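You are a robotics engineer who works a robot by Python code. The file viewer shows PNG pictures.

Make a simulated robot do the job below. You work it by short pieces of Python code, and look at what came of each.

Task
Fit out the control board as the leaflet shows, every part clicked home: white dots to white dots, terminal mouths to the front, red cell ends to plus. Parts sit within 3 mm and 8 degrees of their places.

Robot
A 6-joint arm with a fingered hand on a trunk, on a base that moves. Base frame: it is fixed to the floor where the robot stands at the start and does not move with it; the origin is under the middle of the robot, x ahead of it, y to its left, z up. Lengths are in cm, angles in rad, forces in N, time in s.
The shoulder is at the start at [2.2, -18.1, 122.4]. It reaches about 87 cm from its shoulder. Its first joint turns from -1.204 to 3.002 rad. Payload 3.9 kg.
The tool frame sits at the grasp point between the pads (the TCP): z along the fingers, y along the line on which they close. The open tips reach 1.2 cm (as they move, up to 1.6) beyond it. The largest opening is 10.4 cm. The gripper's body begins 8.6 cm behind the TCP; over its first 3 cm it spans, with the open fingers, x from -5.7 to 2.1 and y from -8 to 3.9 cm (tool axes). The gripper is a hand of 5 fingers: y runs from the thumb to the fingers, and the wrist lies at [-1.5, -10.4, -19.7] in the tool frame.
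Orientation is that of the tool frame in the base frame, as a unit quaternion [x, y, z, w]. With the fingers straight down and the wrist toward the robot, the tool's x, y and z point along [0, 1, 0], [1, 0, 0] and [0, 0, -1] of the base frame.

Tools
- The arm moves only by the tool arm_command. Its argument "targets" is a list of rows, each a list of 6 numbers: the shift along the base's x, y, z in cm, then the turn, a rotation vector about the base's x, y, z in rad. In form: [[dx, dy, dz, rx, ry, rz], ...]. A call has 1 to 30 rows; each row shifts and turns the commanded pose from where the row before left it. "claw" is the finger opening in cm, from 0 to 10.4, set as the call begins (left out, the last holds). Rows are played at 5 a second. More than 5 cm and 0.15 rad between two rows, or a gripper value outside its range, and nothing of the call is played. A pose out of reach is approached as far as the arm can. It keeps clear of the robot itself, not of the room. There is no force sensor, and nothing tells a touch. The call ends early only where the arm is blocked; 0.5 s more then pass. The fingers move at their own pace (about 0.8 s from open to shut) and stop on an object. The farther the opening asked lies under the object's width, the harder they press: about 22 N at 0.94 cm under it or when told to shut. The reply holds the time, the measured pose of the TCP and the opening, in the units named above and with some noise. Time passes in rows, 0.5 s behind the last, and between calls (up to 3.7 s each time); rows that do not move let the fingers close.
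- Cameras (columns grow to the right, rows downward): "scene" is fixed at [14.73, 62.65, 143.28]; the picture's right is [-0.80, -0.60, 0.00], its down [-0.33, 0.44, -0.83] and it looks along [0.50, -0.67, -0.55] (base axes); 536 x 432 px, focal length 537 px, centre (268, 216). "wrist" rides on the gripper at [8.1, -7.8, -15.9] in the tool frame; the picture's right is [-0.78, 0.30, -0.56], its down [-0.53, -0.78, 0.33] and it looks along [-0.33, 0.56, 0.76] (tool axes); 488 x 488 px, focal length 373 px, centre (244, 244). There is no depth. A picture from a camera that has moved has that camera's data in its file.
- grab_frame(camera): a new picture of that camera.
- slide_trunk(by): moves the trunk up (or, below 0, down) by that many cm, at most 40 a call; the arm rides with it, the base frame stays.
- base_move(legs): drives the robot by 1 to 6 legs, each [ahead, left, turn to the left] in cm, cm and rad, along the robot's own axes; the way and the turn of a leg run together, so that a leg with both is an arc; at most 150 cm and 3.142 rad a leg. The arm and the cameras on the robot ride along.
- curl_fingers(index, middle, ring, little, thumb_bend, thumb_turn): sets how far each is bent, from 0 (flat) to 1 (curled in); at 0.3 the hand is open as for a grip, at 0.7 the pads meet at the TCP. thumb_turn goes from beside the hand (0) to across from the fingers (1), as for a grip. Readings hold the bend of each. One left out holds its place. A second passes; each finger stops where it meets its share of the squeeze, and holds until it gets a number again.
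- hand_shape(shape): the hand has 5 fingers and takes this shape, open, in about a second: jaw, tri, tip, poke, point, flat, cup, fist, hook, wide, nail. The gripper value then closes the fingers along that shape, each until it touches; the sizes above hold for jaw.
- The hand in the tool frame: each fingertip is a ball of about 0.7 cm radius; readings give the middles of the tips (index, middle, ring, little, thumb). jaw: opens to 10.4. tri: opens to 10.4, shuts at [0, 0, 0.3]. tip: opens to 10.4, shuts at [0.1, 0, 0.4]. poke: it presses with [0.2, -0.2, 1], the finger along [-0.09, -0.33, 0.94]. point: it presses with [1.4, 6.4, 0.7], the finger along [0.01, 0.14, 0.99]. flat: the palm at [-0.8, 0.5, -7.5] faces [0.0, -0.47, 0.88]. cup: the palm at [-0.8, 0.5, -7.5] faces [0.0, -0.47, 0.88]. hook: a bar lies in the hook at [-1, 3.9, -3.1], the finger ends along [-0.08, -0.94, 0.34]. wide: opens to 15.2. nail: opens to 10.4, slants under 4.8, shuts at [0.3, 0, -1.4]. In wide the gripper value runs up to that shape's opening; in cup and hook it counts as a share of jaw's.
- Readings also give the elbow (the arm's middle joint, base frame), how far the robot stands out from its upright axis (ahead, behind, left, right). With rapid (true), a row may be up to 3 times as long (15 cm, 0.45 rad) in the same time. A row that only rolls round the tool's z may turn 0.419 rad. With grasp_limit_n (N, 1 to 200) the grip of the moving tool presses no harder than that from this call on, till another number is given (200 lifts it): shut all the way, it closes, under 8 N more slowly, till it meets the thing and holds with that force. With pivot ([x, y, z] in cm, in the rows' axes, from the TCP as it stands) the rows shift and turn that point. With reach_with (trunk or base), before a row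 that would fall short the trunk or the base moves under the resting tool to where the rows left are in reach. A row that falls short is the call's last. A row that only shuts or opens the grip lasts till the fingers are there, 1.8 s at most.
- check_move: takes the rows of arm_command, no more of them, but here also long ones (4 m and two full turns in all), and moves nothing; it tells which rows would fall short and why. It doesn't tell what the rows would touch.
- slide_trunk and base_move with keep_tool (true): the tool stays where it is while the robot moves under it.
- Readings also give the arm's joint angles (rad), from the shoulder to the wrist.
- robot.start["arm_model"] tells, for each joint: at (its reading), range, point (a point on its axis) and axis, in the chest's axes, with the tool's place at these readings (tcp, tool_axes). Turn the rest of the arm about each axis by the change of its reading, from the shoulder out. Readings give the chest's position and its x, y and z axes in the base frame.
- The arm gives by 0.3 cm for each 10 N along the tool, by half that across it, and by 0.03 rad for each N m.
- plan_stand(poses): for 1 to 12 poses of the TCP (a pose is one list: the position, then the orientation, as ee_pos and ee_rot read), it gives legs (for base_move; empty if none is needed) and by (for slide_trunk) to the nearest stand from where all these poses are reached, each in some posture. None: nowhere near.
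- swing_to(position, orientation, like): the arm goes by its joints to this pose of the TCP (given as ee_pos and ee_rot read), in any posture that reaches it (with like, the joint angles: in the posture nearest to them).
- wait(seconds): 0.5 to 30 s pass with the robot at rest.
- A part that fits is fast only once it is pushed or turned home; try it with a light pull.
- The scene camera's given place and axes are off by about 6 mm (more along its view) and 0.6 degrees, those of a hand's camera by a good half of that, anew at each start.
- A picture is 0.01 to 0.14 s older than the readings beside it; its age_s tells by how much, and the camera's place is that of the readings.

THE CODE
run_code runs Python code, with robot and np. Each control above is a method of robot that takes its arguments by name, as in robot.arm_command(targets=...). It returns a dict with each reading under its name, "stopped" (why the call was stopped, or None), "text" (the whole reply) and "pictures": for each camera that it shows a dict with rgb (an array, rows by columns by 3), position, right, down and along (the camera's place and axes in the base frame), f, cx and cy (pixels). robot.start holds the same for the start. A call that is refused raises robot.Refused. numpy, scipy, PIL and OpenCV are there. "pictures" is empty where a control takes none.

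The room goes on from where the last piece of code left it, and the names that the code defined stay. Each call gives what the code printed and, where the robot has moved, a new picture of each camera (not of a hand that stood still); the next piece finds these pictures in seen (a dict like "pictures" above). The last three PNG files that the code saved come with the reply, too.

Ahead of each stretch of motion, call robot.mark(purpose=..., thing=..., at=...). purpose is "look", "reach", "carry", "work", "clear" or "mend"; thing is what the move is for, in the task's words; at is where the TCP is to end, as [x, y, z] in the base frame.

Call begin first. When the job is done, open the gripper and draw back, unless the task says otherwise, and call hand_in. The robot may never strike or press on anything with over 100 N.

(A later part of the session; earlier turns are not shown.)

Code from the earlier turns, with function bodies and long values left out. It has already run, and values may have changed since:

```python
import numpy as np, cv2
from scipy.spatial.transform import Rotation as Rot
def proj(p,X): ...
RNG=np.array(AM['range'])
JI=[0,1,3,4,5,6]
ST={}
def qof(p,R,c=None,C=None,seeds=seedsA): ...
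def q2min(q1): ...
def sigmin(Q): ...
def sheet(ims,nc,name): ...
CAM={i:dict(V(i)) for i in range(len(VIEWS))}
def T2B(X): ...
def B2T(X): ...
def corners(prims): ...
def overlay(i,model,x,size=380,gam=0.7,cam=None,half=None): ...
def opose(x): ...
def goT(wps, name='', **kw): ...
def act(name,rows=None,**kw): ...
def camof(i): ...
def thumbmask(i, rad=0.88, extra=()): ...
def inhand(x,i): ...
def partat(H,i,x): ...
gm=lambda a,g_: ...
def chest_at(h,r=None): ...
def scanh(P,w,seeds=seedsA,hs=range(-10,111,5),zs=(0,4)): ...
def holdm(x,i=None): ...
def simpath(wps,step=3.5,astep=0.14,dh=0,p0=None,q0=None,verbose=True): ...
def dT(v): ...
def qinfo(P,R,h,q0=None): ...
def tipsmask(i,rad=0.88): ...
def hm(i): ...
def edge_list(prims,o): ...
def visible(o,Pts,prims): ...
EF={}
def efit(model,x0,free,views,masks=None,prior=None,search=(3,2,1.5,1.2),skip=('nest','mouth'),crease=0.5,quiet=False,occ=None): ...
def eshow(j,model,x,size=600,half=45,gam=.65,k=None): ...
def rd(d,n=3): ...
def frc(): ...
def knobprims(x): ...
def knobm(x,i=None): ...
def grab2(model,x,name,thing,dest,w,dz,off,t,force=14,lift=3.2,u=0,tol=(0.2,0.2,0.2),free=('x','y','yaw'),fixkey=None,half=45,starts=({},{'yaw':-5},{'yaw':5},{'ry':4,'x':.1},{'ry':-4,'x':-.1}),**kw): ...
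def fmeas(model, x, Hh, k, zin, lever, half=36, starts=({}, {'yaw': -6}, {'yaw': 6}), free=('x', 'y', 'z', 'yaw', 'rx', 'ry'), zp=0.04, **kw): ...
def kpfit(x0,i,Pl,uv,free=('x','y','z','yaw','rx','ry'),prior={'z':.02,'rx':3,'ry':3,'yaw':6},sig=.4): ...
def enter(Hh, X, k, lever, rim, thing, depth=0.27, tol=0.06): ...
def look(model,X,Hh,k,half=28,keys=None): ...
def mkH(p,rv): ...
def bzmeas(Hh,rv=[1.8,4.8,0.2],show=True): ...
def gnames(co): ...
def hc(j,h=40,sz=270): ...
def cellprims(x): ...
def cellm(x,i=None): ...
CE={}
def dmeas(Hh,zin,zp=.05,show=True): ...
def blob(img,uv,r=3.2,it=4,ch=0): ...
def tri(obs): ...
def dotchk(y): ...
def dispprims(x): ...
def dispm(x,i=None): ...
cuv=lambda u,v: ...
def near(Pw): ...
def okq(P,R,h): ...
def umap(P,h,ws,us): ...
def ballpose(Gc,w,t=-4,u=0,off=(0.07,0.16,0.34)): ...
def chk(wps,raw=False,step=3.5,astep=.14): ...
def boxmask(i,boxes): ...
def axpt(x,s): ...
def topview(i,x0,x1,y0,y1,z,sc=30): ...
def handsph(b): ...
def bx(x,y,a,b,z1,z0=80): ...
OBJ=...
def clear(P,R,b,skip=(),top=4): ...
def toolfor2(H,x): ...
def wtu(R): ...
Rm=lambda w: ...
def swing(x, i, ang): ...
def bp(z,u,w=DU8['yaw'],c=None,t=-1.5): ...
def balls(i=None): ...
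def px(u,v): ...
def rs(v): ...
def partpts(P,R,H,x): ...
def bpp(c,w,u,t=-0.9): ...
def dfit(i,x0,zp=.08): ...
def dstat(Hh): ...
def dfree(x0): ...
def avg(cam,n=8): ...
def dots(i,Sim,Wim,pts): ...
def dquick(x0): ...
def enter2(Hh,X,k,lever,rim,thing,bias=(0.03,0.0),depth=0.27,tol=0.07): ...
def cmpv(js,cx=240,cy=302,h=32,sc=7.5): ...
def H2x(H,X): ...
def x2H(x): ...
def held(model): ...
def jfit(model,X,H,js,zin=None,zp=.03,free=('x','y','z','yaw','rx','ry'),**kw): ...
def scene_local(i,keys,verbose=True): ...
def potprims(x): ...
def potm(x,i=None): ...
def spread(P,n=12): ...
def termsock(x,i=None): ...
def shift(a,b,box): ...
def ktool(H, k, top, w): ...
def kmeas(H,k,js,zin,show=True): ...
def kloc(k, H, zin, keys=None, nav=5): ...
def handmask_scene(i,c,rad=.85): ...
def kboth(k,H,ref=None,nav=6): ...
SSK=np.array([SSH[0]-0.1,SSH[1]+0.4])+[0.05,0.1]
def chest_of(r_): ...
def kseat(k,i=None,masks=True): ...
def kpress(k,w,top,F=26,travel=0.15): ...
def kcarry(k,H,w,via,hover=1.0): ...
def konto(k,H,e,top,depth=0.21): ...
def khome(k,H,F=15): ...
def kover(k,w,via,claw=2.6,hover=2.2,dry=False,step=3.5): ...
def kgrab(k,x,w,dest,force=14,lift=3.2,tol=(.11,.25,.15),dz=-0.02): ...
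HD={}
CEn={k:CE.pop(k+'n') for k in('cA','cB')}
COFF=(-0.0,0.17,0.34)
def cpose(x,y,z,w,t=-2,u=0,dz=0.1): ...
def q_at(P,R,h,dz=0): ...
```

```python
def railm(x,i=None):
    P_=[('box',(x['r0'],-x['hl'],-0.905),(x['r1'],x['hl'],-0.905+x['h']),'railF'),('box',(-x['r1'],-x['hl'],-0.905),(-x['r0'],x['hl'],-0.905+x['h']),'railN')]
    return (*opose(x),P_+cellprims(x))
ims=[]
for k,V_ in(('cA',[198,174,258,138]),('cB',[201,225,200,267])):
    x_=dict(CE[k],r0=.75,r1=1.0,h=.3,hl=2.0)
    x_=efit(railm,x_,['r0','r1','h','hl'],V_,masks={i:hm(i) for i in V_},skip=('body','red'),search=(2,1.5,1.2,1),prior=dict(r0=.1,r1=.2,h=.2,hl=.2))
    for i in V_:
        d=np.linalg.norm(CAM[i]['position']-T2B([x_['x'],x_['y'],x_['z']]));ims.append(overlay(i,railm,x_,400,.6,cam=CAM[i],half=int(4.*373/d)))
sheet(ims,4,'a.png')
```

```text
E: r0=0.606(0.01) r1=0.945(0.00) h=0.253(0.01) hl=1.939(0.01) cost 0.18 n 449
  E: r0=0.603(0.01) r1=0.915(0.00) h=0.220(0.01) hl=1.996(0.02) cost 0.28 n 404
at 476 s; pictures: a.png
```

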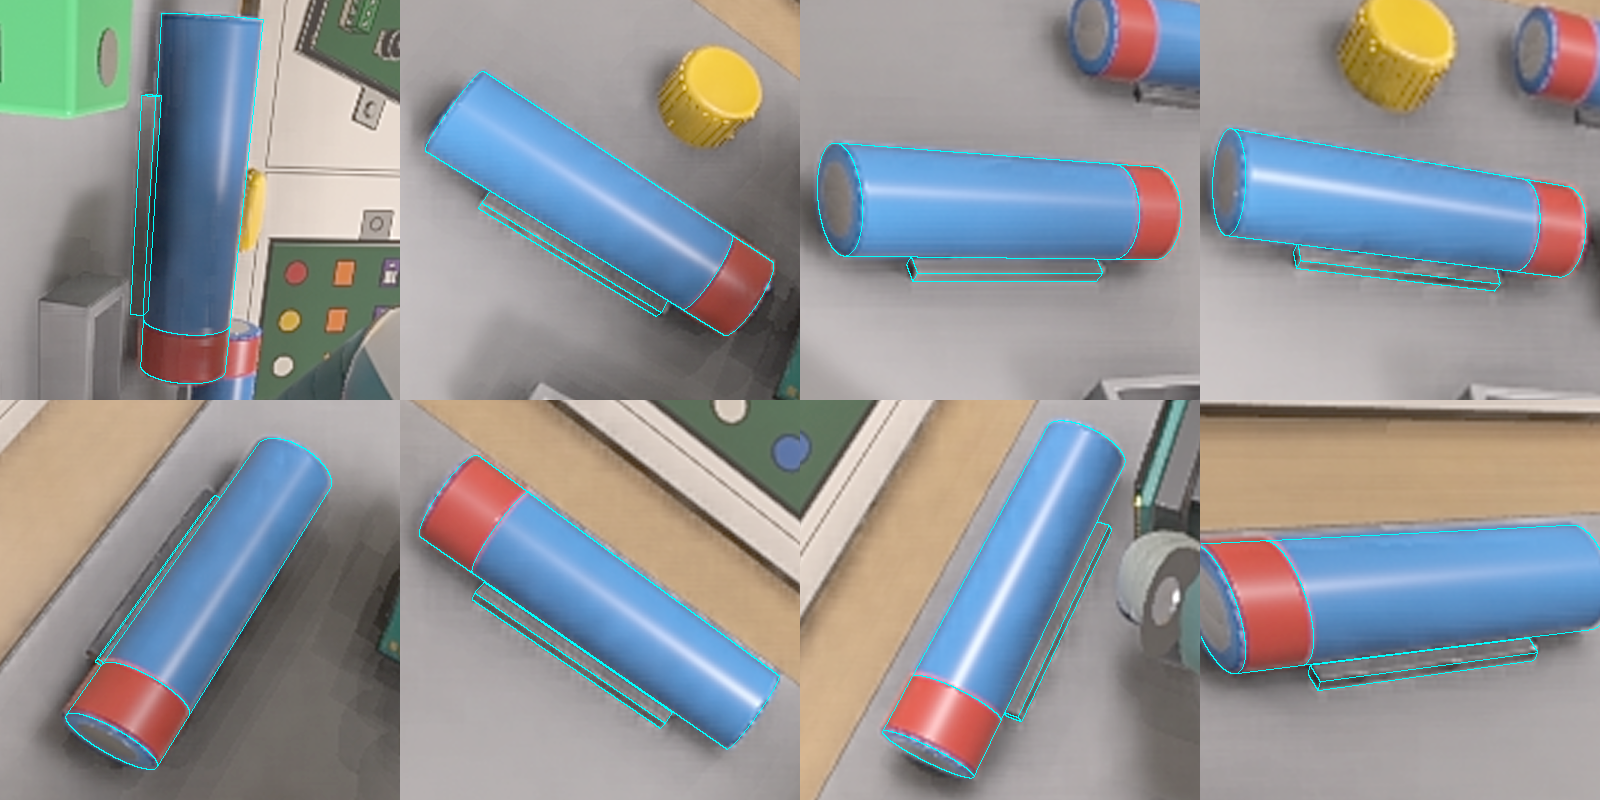

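```python
COFF=(0.05,0.17,0.34)
def cshow(y,js=None,name='a.png',hold=None,size=760):
    i=ST['i'];ims=[]
    for j in js or [i]:
        c=camof(j);d=np.linalg.norm(c['position']-T2B([y['x'],y['y'],y['z']]));half=int(4.7*c['f']/d)
        a=np.ascontiguousarray(eshow(j,cellm,y,size,half,gam=.55))
        if hold is not None:
            pos,R_o,pr=cellm(y,j);uv=proj(c,corners(pr)@R_o.T+pos);m_=(uv.min(0)+uv.max(0))/2;sc=size/(2*half);pos2,R2,pr2=holdm(hold,j);o2=(c['position']-pos2)@R2
            for A,B_,vis,nm in edge_list(pr2,o2):
                if not vis:continue
                Pl=A+np.linspace(0,1,30)[:,None]*(B_-A);Pw=Pl@R2.T+pos2;ok=visible(o2,Pl,pr2)&visible((c['position']-pos)@R_o,(Pw-pos)@R_o,pr);u=(proj(c,Pw)-m_+half)*sc
                for q in range(29):
                    if ok[q] and ok[q+1]:cv2.line(a,tuple(u[q].astype(int)),tuple(u[q+1].astype(int)),(255,255,0),1)
        ims.append(a)
    sheet(ims,2,name)
def cover(k,w,via,claw=2.9,hover=2.4,dry=False):
    GP=cpose(CE[k]['x'],CE[k]['y'],81.355,w,dz=.12);wps=via+[(GP[0]+[0,0,hover],GP[1])];Q=simpath(wps+[GP]);print(chk(wps+[GP]))
    if dry or Q is None:return
    robot.mark(purpose='reach',thing='cell',at=T2B(GP[0]).tolist())
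    goT(wps,'over '+k,claw=claw,extra=1,astep=.14)
    i=ST['i'];y=efit(cellm,CE[k],['x','y','yaw'],[i],masks={i:thumbmask(i)|tipsmask(i)});cshow(y);return y
via=[(np.array([66.5,6.0,86.7]),32),(np.array([73.3,-7.0,85.7]),6)]
cA_=cover('cA',-0.2,via)
```

```text
rows 10 sig 0.27 lim 0.52 body 0.33 maxstep 0.17 end [-0.377  0.774  1.534  0.136 -0.717  1.084]
(10, 'every row is in reach')
  loc [28, 0, 0, 1] med 0.07 out 0 [ 0.016  0.034 -0.021] [-0.1  0.2  0.6]
over cA #276 t 479.0 T-tcp [ 74.786 -10.76   84.115] err [ 0.217 -0.342  0.599] rot [-0.6  -2.29 -0.33] w 2.82 idx [0.01 2.12 0.46] th [ 0.06 -2.18  0.3 ] stop None
  E: x=75.004(0.00) y=-10.493(0.01) yaw=-0.301(0.15) cost 0.51 n 135
at 479 s; pictures: scene, wrist, a.png
```

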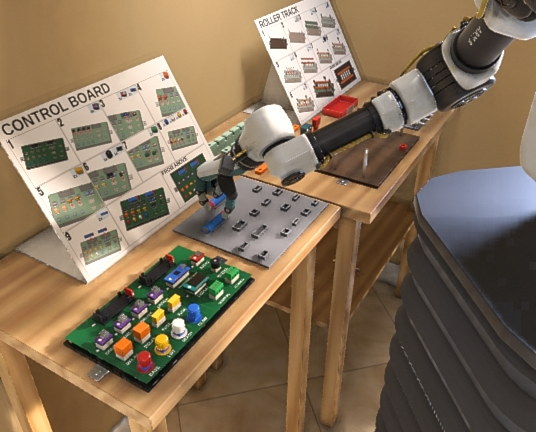

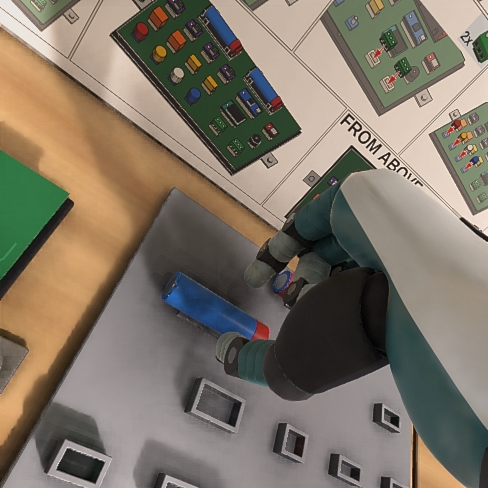

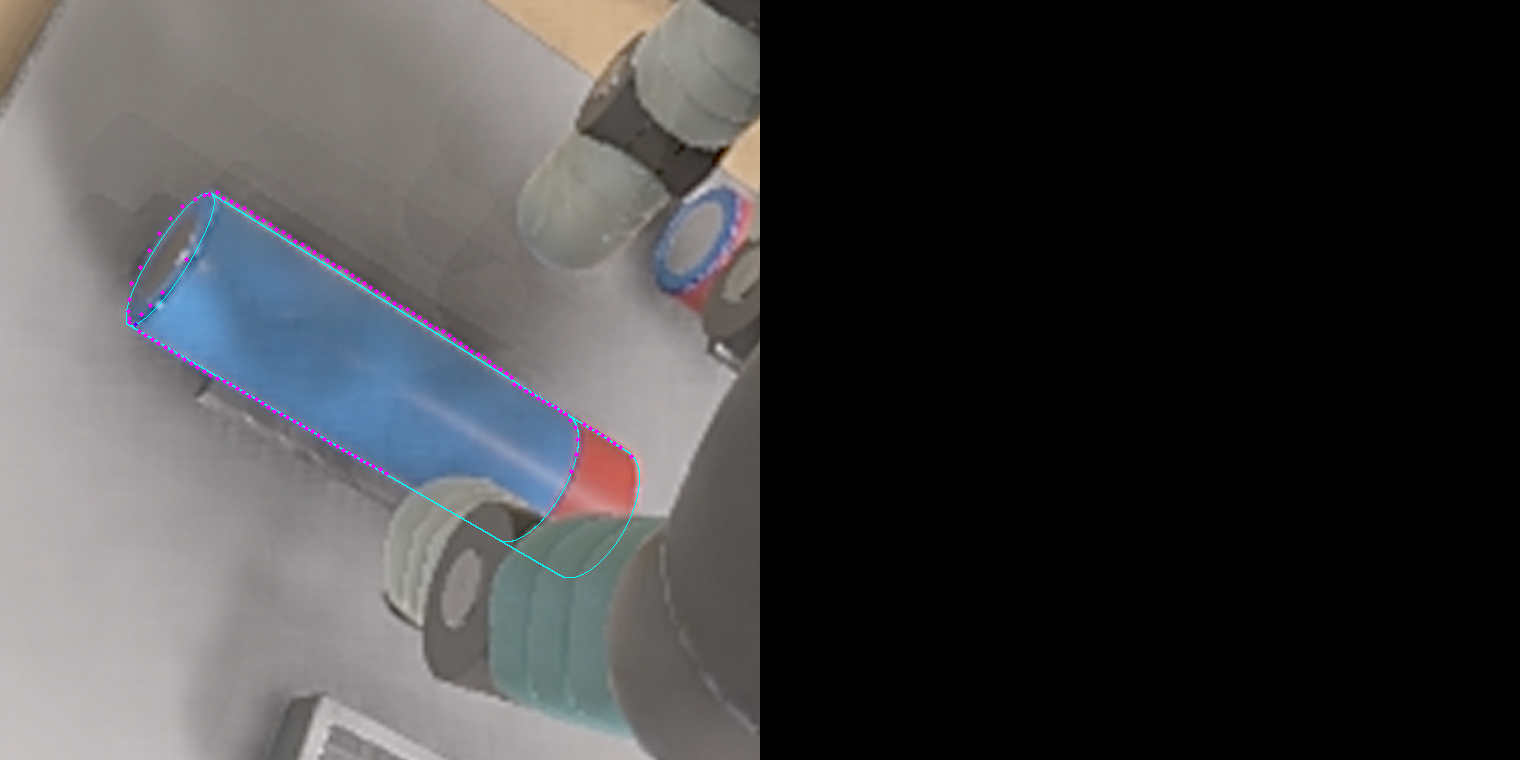

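```python
for k in CE:CE[k].update(r=0.89,L=3.23)
def cdown(k,x,w):
    GP=cpose(x['x'],x['y'],81.355,w,dz=.12);d0=B2T(ST['p'])[2]-GP[0][2]
    goT([(GP[0]+[0,0,d0*.55],GP[1]),GP],'at '+k,step=1.1,extra=1)
    i=ST['i'];y=efit(cellm,x,['x','y','yaw'],[i],masks={i:thumbmask(i)|tipsmask(i)},prior={'x':.05,'y':.05,'yaw':.3});cshow(y,[i])
    H=inhand(y,i);print('  cell in tool',H[0],'balls',balls());return y,H
cA_=dict(CE['cA'],x=75.0,y=-10.497,yaw=-.25)
y,H_c0=cdown('cA',cA_,-0.25)
```

```text
loc [21, 0, 0, 0] med 0.05 out 0 [-0.03  -0.046  0.027] [-0.4 -0.2 -0.2]
at cA #277 t 480.4 T-tcp [ 74.782 -10.224  81.942] err [ 0.182 -0.021  0.732] rot [-0.08 -1.99 -0.35] w 2.82 idx [0.01 2.12 0.46] th [ 0.06 -2.18  0.3 ] stop None
  E: x=75.027(0.01) y=-10.486(0.01) yaw=-0.137(0.17) cost 0.38 n 99
  cell in tool [-0.259  0.225  0.595] balls [array([ 77.09, -10.18,  81.56]), array([ 72.78, -10.1 ,  81.57])]
at 480 s; pictures: scene, wrist, a.png
```

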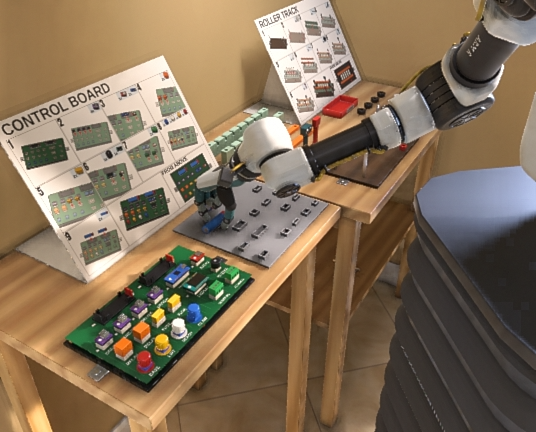

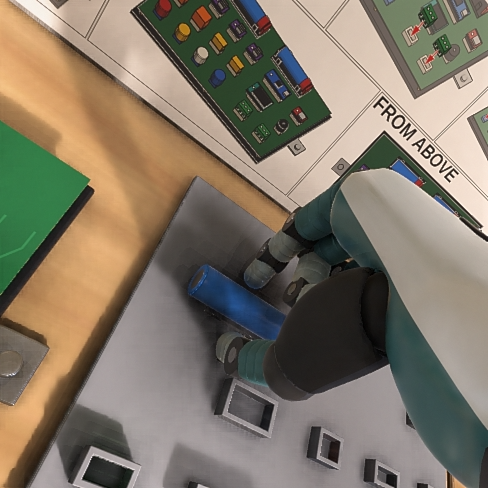

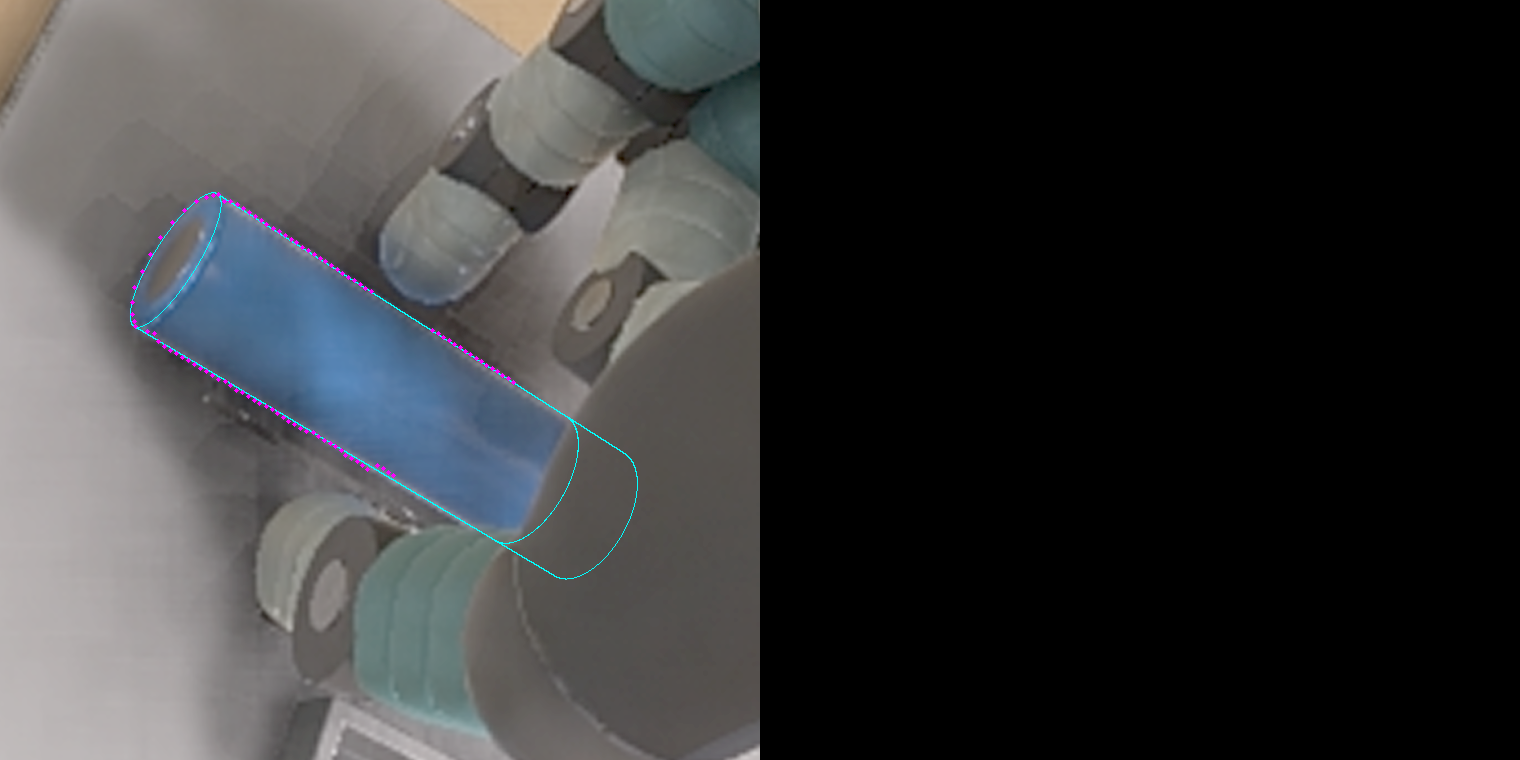

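```python
act('nudge',[dT([0.03,-0.16,-0.12])])
i=ST['i'];y=efit(cellm,cA_,['x','y','yaw'],[i],masks={i:thumbmask(i)|tipsmask(i)},prior={'x':.05,'y':.05,'yaw':.3})
H_c0=inhand(y,i);print('  cell in tool',H_c0[0],'balls',balls())
```

```text
loc [19, 0, 0, 0] med 0.05 out 0 [-0.008 -0.004  0.025] [-0.5 -0.3  0.2]
nudge #278 t 481.0 T-tcp [ 74.819 -10.365  81.856] err [ 0.188 -0.001  0.766] rot [-0.1  -1.97 -0.38] w 2.82 idx [0.01 2.12 0.46] th [ 0.06 -2.18  0.3 ] stop None
  E: x=75.031(0.01) y=-10.511(0.02) yaw=-0.119(0.16) cost 0.43 n 107
  cell in tool [-0.144  0.196  0.508] balls [array([ 77.12, -10.32,  81.47]), array([ 72.82, -10.24,  81.49])]
at 481 s; pictures: scene, wrist
```

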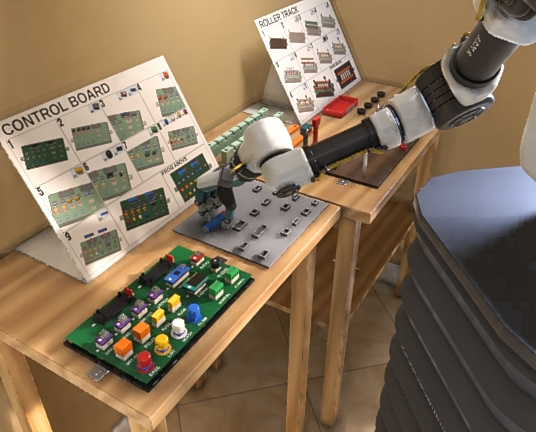

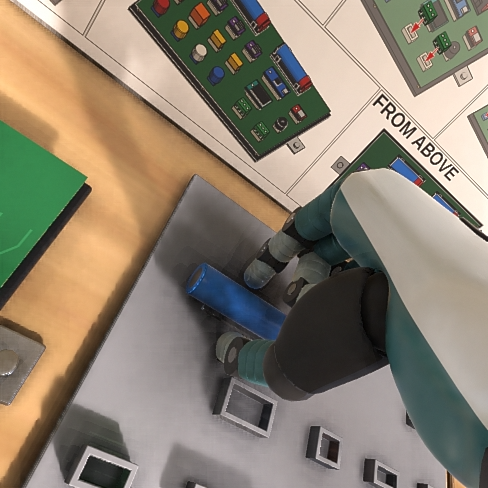

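```python
r=act('pinch cA',[[0.]*6],claw=0.0,grasp_limit_n=12)
i=ST['i'];y=efit(cellm,cA_,['x','y','yaw'],[i],masks={i:thumbmask(i)|tipsmask(i)},prior={'x':.1,'y':.05,'yaw':2});cshow(y,[i])
H_c0=inhand(y,i);print('  cell in tool',H_c0[0],'balls',balls())
```

```text
loc [19, 0, 0, 0] med 0.06 out 0 [-0.    -0.022  0.011] [ 0.3  0.  -0.5]
pinch cA #279 t 482.6 T-tcp [ 74.892 -10.363  81.846] err [0.261 0.001 0.756] rot [-0.1  -2.09 -0.33] w 1.22 idx [0.19 1.36 0.4 ] th [-0.02 -1.24  0.26] stop None
  E: x=75.092(0.01) y=-10.526(0.01) yaw=1.487(0.19) cost 0.34 n 80
  cell in tool [-0.162  0.183  0.499] balls [array([ 76.44, -10.13,  81.5 ]), array([ 73.83, -10.33,  81.55])]
at 483 s; pictures: scene, wrist, a.png
```

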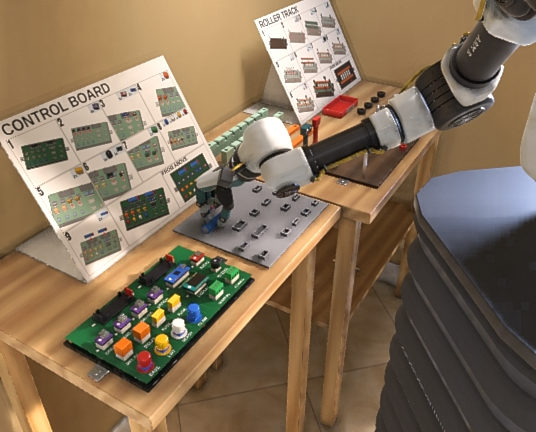

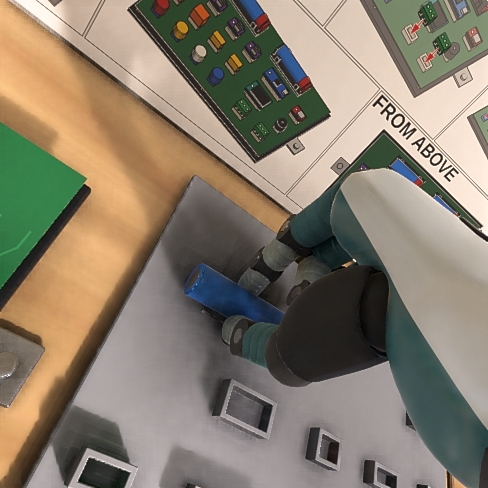

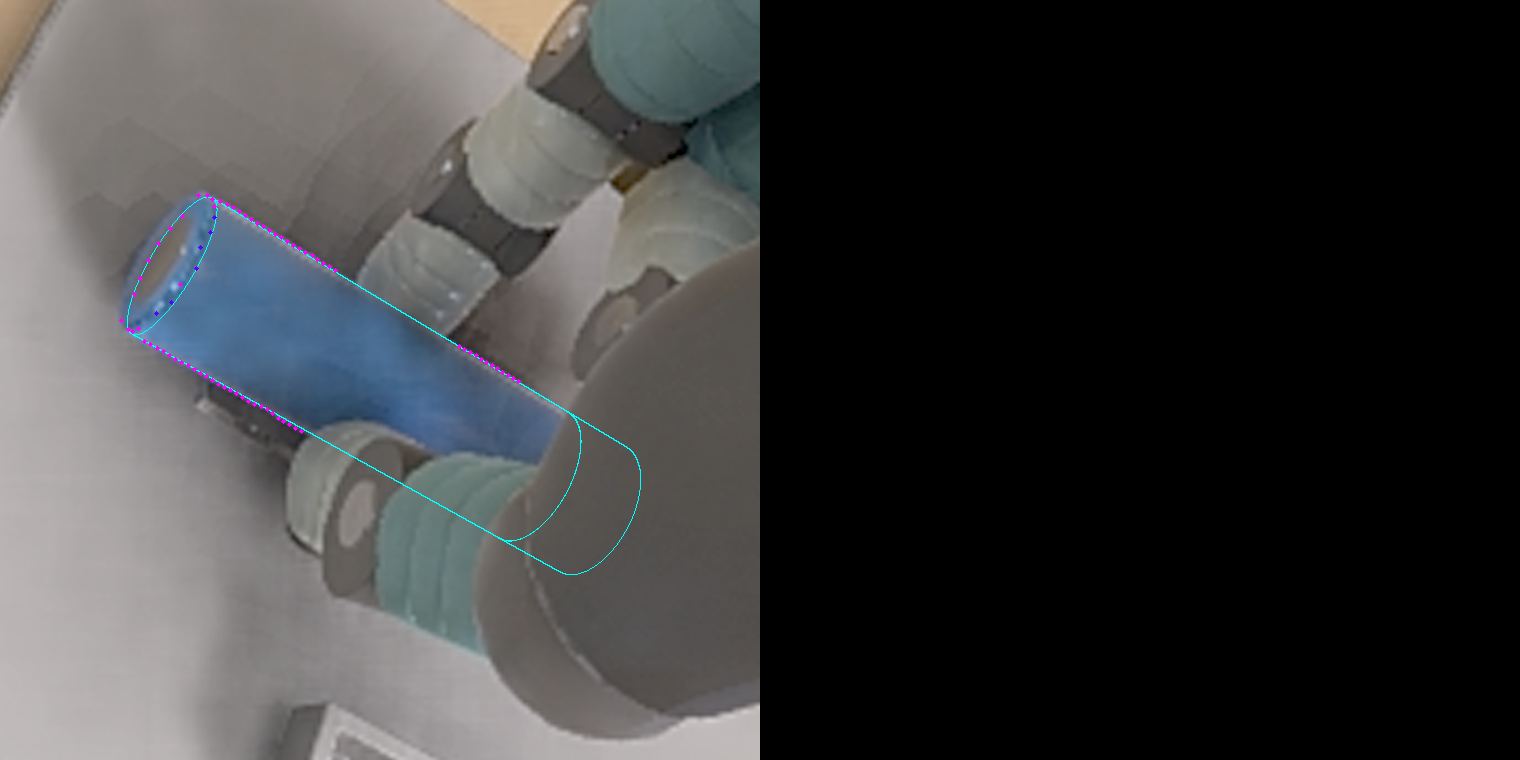

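```python
robot.mark(purpose='carry',thing='cell',at=T2B([HD['c1']['x']-.18,HD['c1']['y'],83.25]).tolist())
r=act('lift cA',[[0,0,.3,0,0,0],[0,0,.7,0,0,0],[0,0,1.1,0,0,0],[0,0,1.0,0,0,0]])
i=ST['i'];y0=partat(H_c0,i,CE['cA']);print(rd(y0))
y=efit(cellm,y0,['x','y','yaw','rx'],[i],masks={i:thumbmask(i)|tipsmask(i)},prior={'x':.1,'y':.1,'yaw':3,'rx':3},search=(4,3,2,1.5,1.2));scene_local(i,[]);cshow(y,[i,'S%d'%i])
H_c=inhand(y,i);print('  cell in tool',H_c[0],'balls',balls())
```

```text
loc [31, 0, 0, 1] med 0.06 out 0 [-0.071 -0.019 -0.016] [-1.1  0.8  0.8]
lift cA #280 t 483.9 T-tcp [ 74.863 -10.467  84.854] err [ 0.232 -0.103  0.664] rot [-0.07 -2.03 -0.36] w 1.21 idx [0.19 1.36 0.4 ] th [-0.02 -1.24  0.26] stop None
{'z': 84.363, 'rx': 0.029, 'ry': 0.063, 'r': 0.89, 'L': 3.23, 'red': 1.0, 'x': 75.062, 'y': -10.63, 'yaw': 1.457, 'cost': 0.164}
  E: x=74.990(0.01) y=-10.609(0.01) yaw=-1.443(0.44) rx=-5.649(0.76) cost 0.38 n 85
  cell in tool [-0.141  0.111  0.496] balls [array([ 76.41, -10.24,  84.51]), array([ 73.8 , -10.43,  84.56])]
at 484 s; pictures: scene, wrist, a.png
```

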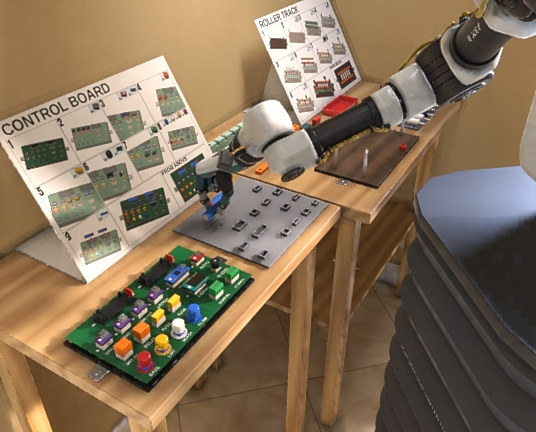

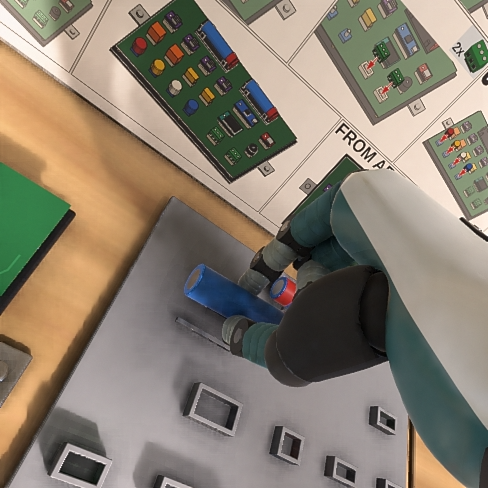

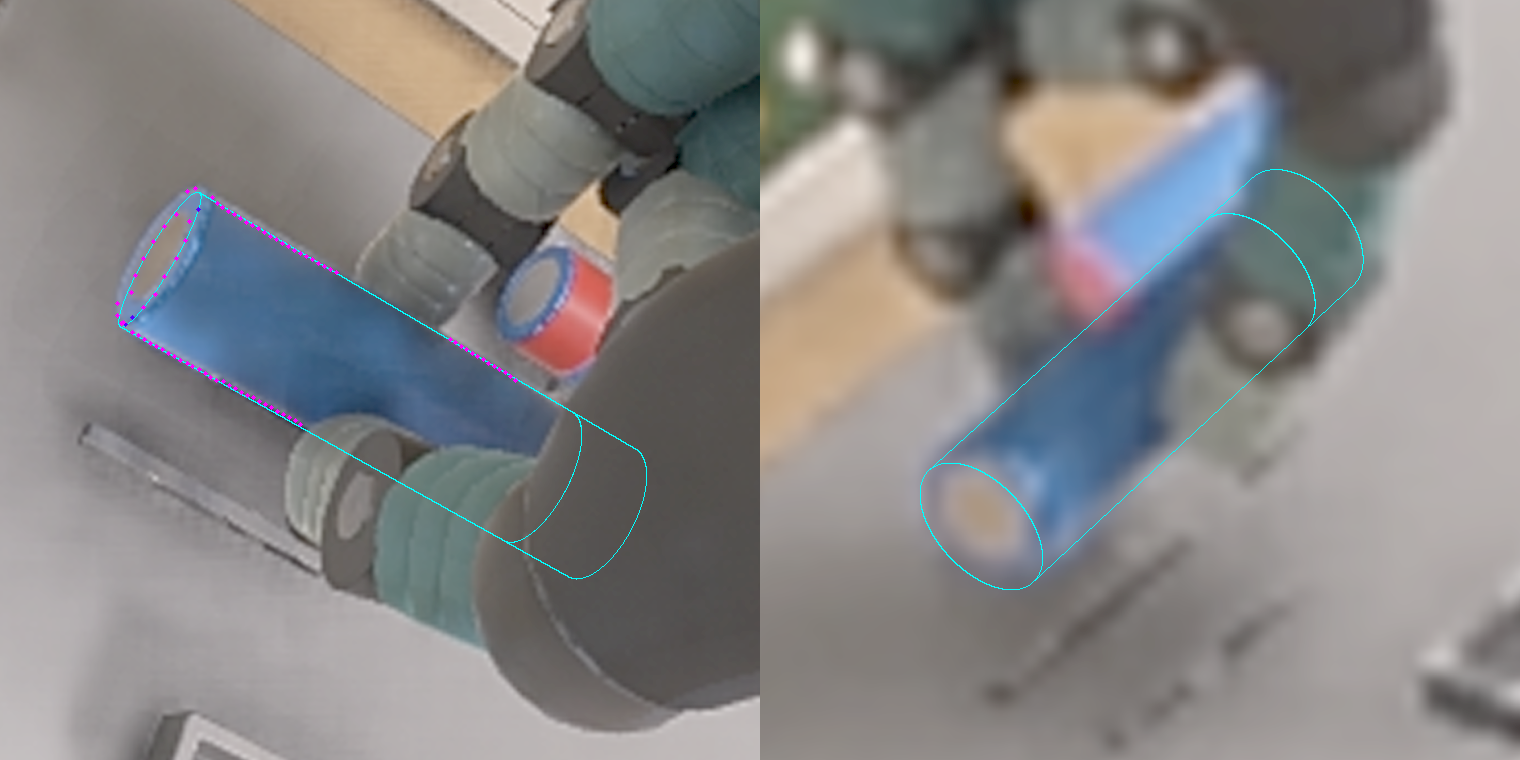

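```python
def cell2m(x,i=None):
    L_,r_=x['L'],x['r']
    return (*opose(x),[('cyl',(0,0),r_,-L_+x['red'],L_,1,'body',8),('cyl',(0,0),r_+.002,-L_,-L_+x['red'],1,'red',8),
                       ('cyl',(0,0),x['rd'],L_,L_+x['dh'],1,'disc',8),('cyl',(0,0),x['rd'],-L_-x['dh'],-L_,1,'disc2',8)])
V_=[68,258,138,259,276,277,278]
t_=efit(cell2m,dict(CE['cA'],x=75.0,y=-10.5,rd=.62,dh=.02),['x','y','z','r','L','rd','red','yaw'],V_,masks={i:hm(i)|(thumbmask(i)|tipsmask(i) if i>275 else 0) for i in V_},search=(1.2,1.0,.8))
V_2=[201,200,267,268,276,280]
t2_=efit(cell2m,dict(CE['cB'],rd=.62,dh=.02),['x','y','z','r','L','rd','red','yaw'],V_2[:4],masks={i:hm(i) for i in V_2},search=(1.2,1.0,.8))
def endview(i,model,x,sgn=1,size=400,hw=1.5,lines=True):
    c=camof(i);pos,R_,pr=model(x,i);P_=pos+R_@[0,sgn*x['L'],0];d=np.linalg.norm(c['position']-P_);half=hw*c['f']/d;uv=proj(c,P_);sc=size/(2*half)
    M=np.array([[1/sc,0,uv[0]-half-.5+.5/sc],[0,1/sc,uv[1]-half-.5+.5/sc]]);a=np.ascontiguousarray(gm(cv2.warpAffine(c['rgb'],M,(size,size),flags=cv2.INTER_CUBIC|cv2.WARP_INVERSE_MAP),.6))
    if lines:
        o=(c['position']-pos)@R_
        for A,B_,vis,nm in edge_list(pr,o):
            if vis and visible(o,np.array([(A+B_)/2]),pr)[0]:u=(proj(c,np.array([A,B_])@R_.T+pos)-uv+half)*sc;cv2.line(a,tuple(u[0].astype(int)),tuple(u[1].astype(int)),(0,255,255),1)
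    return a
sheet([endview(i,cell2m,t_) for i in(68,258,138,277)]+[endview(i,cell2m,t2_,-1) for i in(201,200,267,280)],4,'a.png')
cmpv([279,280],cx=215,cy=295)
```

```text
E: x=74.988(0.00) y=-10.482(0.01) z=81.370(0.01) r=0.870(0.00) L=3.203(0.01) rd=0.568(0.00) red=0.986(0.01) yaw=-0.166(0.05) cost 0.12 n 1084
  E: x=79.443(0.00) y=-17.337(0.01) z=81.423(0.00) r=0.863(0.00) L=3.217(0.00) rd=0.585(0.01) red=1.059(0.01) yaw=179.730(0.05) cost 0.17 n 847
at 484 s; pictures: a.png
```

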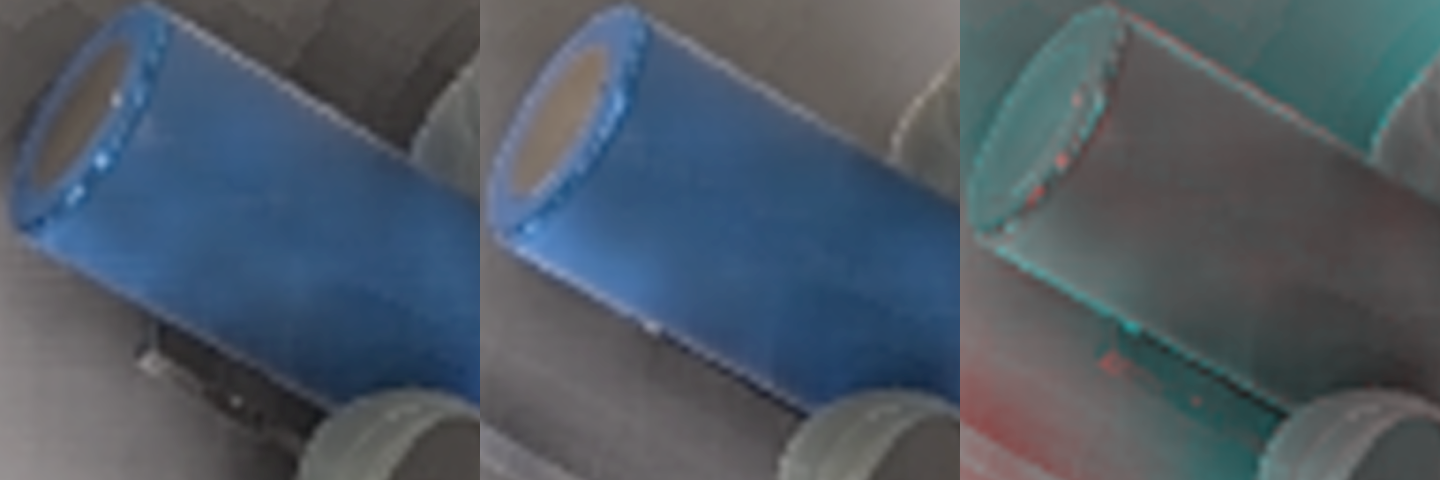

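```python
sheet([endview(i,cell2m,t_) for i in(68,258,138,277)]+[endview(i,cell2m,t2_,-1) for i in(201,200,267,280)],4,'b.png')
for k in CE:CE[k].update(r=0.875,L=3.215,rd=.575,dh=.02,red=1.0)
cmask=lambda i:thumbmask(i)|tipsmask(i)
for i in(277,278,279):
    y=efit(cell2m,dict(CE['cA'],x=75.02 if i<279 else 75.09,y=-10.48,yaw=0 if i<279 else 1.5),['x','y','yaw'],[i],masks={i:cmask(i)},prior={'x':.1,'y':.1,'yaw':2},search=(1.5,1.2,1))
H_c0=inhand(y,279);print(H_c0[0])
i=280;y0=partat(H_c0,i,CE['cA']);print(rd(y0))
y=efit(cell2m,y0,['x','y','yaw','rx'],[i],masks={i:cmask(i)},prior={'x':.1,'y':.1,'yaw':3,'rx':3},search=(1.5,1.2,1))
y=efit(cell2m,y0,['x','y','z','yaw','rx'],[i],masks={i:cmask(i)},prior={'x':.1,'y':.1,'z':.1,'yaw':3,'rx':3},search=(1.5,1.2,1))
sheet([endview(i,cell2m,y,size=600),endview('S%d'%i,cell2m,y,size=600,hw=2.5)],2,'a.png')
print(SSK)
```

```text
E: x=75.055(0.01) y=-10.482(0.01) yaw=-0.074(0.16) cost 0.30 n 128
  E: x=75.056(0.00) y=-10.490(0.01) yaw=0.005(0.17) cost 0.34 n 138
  E: x=75.098(0.01) y=-10.409(0.01) yaw=2.052(0.18) cost 0.46 n 118
[-0.044  0.188  0.499]
{'z': 84.363, 'rx': 0.03, 'ry': 0.063, 'r': 0.875, 'L': 3.215, 'red': 1.0, 'x': 75.068, 'y': -10.513, 'yaw': 2.023, 'cost': 0.164, 'rd': 0.575, 'dh': 0.02}
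  E: x=75.003(0.01) y=-10.533(0.01) yaw=1.591(0.39) rx=-0.598(0.65) cost 0.24 n 112
  E: x=75.055(0.03) y=-10.555(0.02) z=84.273(0.06) yaw=1.914(0.42) rx=-0.244(0.69) cost 0.22 n 111
[0.023 0.209]
at 484 s; pictures: b.png, a.png
```

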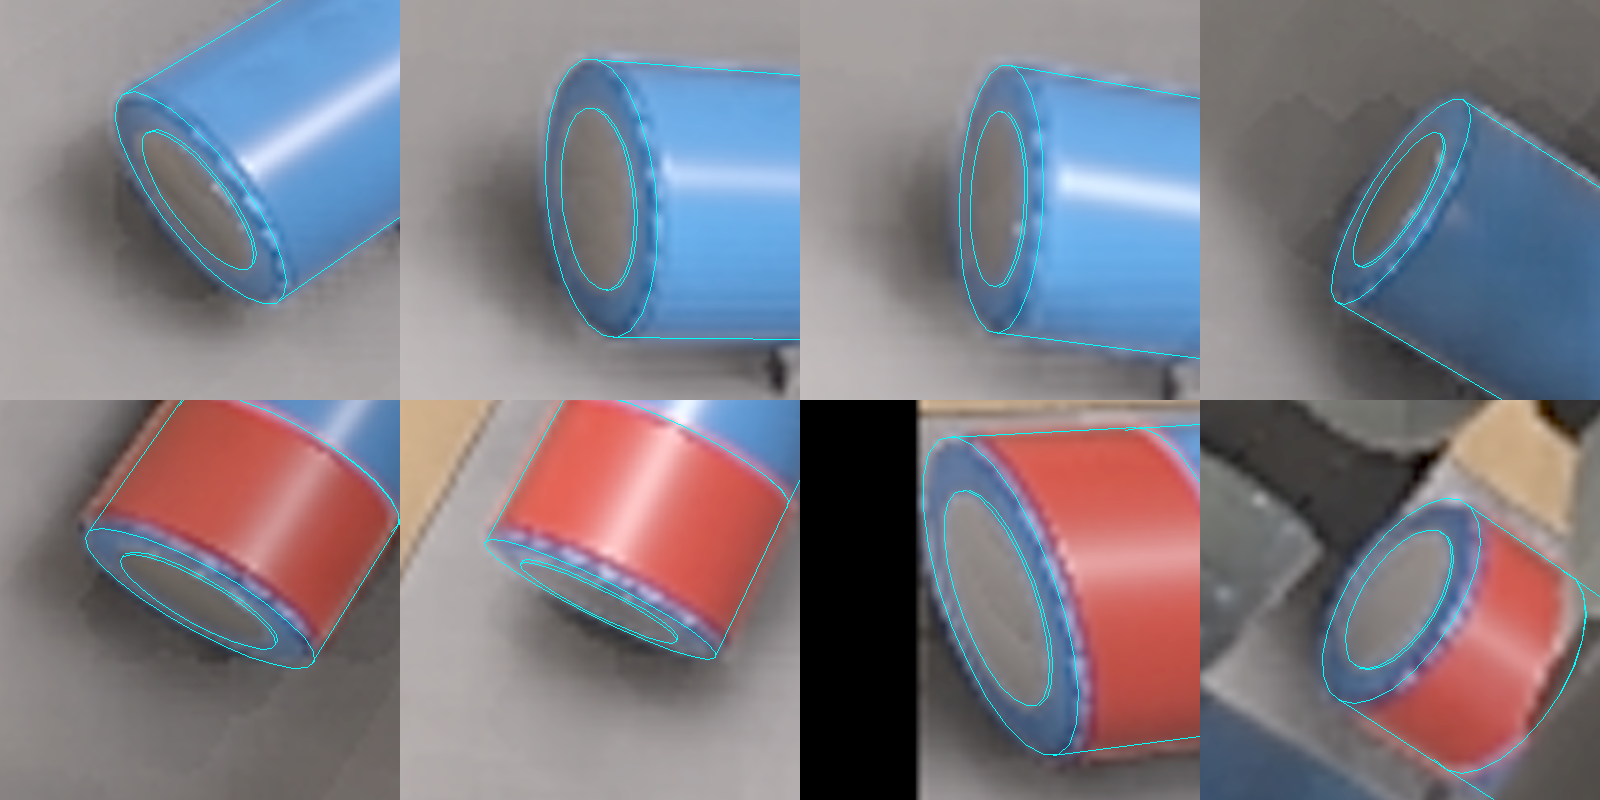

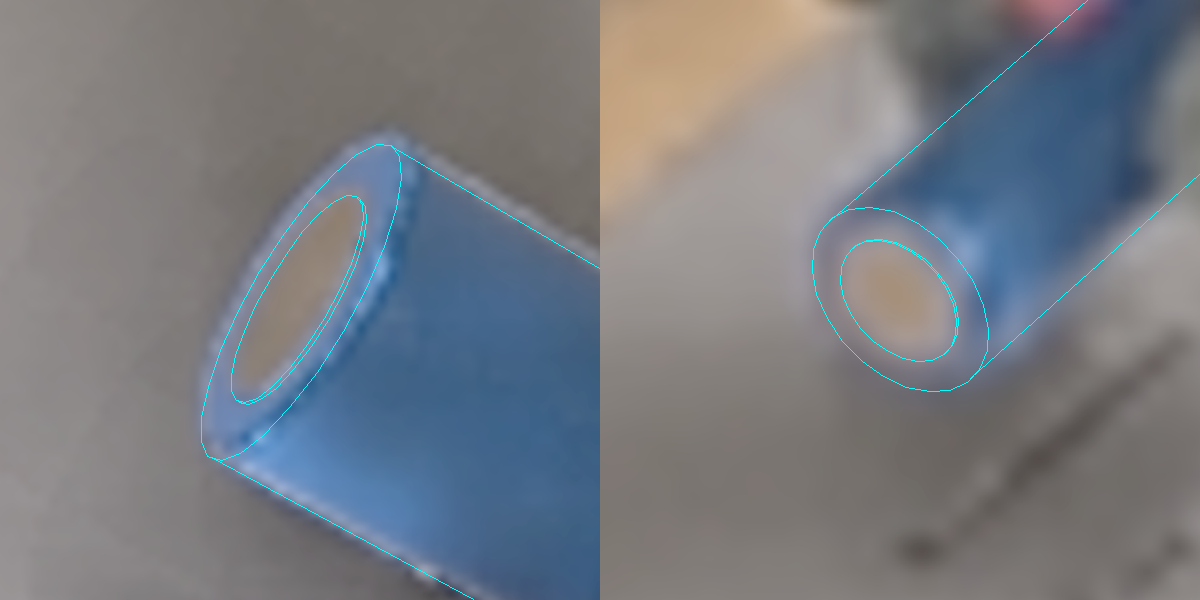

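```python
y=efit(cell2m,y0,['x','y','z','yaw','rx'],[280],masks={280:cmask(280)},prior={'x':.1,'y':.1,'z':.04,'yaw':1,'rx':1},search=(1.5,1.2,1))
H_c=inhand(y,280);print(H_c[0])
for k in HD:HD[k]['yaw']=-0.33
def ctool(H,hk,z,dy=0,rx=0,ry=0,dx=0,yaw=None):
    return toolfor2(H,dict(x=HD[hk]['x']+dx,y=HD[hk]['y']+dy,z=z,rx=rx,ry=ry,yaw=HD[hk]['yaw'] if yaw is None else yaw))
Pn=ctool(H_c,'c1',84.95,dy=-.2,rx=-5,ry=5);print(Pn[0],wtu(Pn[1]))
Pf=ctool(H_c,'c1',82.79,ry=5);print(Pf[0],wtu(Pf[1]),clear(*Pf,1.35,top=3),qinfo(*Pf,46.6))
Ra=ST['R'];mid=lambda f:Rot.from_rotvec(Rot.from_matrix(Pn[1]@Ra.T).as_rotvec()*f).as_matrix()@Ra
wps=[(np.array([74.7,-6.5,86.3]),mid(.15)),(np.array([74.4,13.0,86.6]),mid(.85)),Pn]
print(chk(wps));Q_=simpath(wps+[Pf])
def cmeas(H,hk,x,prior=None,show=True,name='a.png'):
    i=ST['i'];y0=partat(H,i,x);m=cmask(i)
    y=efit(cell2m,y0,['x','y','z','yaw','rx'],[i],masks={i:m},prior=prior or {'x':.08,'y':.1,'z':.05,'yaw':1.5,'rx':1.5},search=(2,1.5,1.2,1),occ=[(holdm,HD[hk])])
    hh=efit(holdm,HD[hk],['x','y'],[i],masks={i:m},search=(1.5,1.2,1),occ=[(cell2m,y)])
    pos,R_o=opose(y);d=np.array([hh['x']-HD[hk]['x'],hh['y']-HD[hk]['y'],0]);ph,Rh=opose(hh);out=[]
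    for s_ in(1,-1):
        e=Rh.T@(pos+R_o@[0,s_*3.25,0]-ph);b=Rh.T@(pos+R_o@[0,s_*3.25,0]-ph)+Rh.T@(np.cross(np.cross(R_o[:,1],[0,0,1.]),R_o[:,1])*-.9)
        out.append('%s end: x %.3f axis y %.3f bottom y %.3f z %.2f'%('minus' if s_>0 else 'plus',e[0],e[1],b[1],b[2]+81.56))
    print('  holder seen shifted',np.round(d[:2],3),'| centre off %.3f %.3f z %.2f rx %.1f yaw %.1f'%(y['x']-hh['x'],y['y']-hh['y'],y['z'],y['rx'],y['yaw']-hh['yaw']),'F %.1f'%frc());print('  ',' | '.join(out))
    print('   moved in hand',np.round(inhand(y,i)[0]-H[0],3),'rx %.1f yaw %.1f'%(y['rx']-y0['rx'],y['yaw']-y0['yaw']))
    if show:scene_local(i,[]);EF['ob']=[];cshow(y,[i,'S%d'%i],name=name,hold=hh)
    return y,inhand(y,i),hh
if Q_ is not None:
    goT(wps,'carry cA',extra=1);ST['ez']=ST['p'][2]-ST['cp'][2]
    y,H1,hh=cmeas(H_c,'c1',CE['cA'])
```

```text
E: x=75.020(0.02) y=-10.536(0.02) z=84.333(0.04) yaw=1.822(0.34) rx=-0.272(0.54) cost 0.23 n 109
[-0.068  0.139  0.527]
[74.359 18.229 85.475] {'w': np.float64(-2.1), 'u': np.float64(-5.0), 't': np.float64(2.7)}
[74.36  18.384 83.323] {'w': np.float64(-2.5), 'u': np.float64(0.0), 't': np.float64(2.9)} [(0.43, 'board', 'indexT'), (0.75, 'drv', 'thumb'), (2.8, 'mat', 'thumb')] ([0.28, 0.08, 1.29, -0.34, -1.15, 0.82], 'lim 0.48 (j1)', 'body 0.23', 'sig 0.42')
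(10, 'every row is in reach')
rows 10 sig 0.26 lim 0.47 body 0.23 maxstep 0.14 end [ 0.283  0.084  1.296 -0.342 -1.148  0.819]
  loc [2, 12, 0, 0] med 0.08 out 0 [-0.009 -0.011  0.022] [-0.5  0.4 -0.7]
carry cA #281 t 487.2 T-tcp [74.347 18.139 85.61 ] err [ 0.219 -0.194  0.8  ] rot [-4.58  2.92 -1.8 ] w 1.23 idx [0.19 1.36 0.4 ] th [ 0.22 -1.34  0.28] stop None
  E: x=74.429(0.02) y=18.133(0.02) z=85.104(0.04) yaw=-1.997(0.38) rx=-3.147(0.61) cost 0.23 n 113
  E: x=74.471(0.01) y=18.306(0.00) cost 0.16 n 177
  holder seen shifted [ 0.002 -0.005] | centre off -0.041 -0.173 z 85.10 rx -3.1 yaw -1.7 F 0.0
   minus end: x 0.038 axis y 3.071 bottom y 3.022 z 84.03 | plus end: x -0.119 axis y -3.418 bottom y -3.467 z 84.38
   moved in hand [ 0.106 -0.032 -0.027] rx 1.5 yaw -2.1
at 487 s; pictures: scene, wrist, a.png
```

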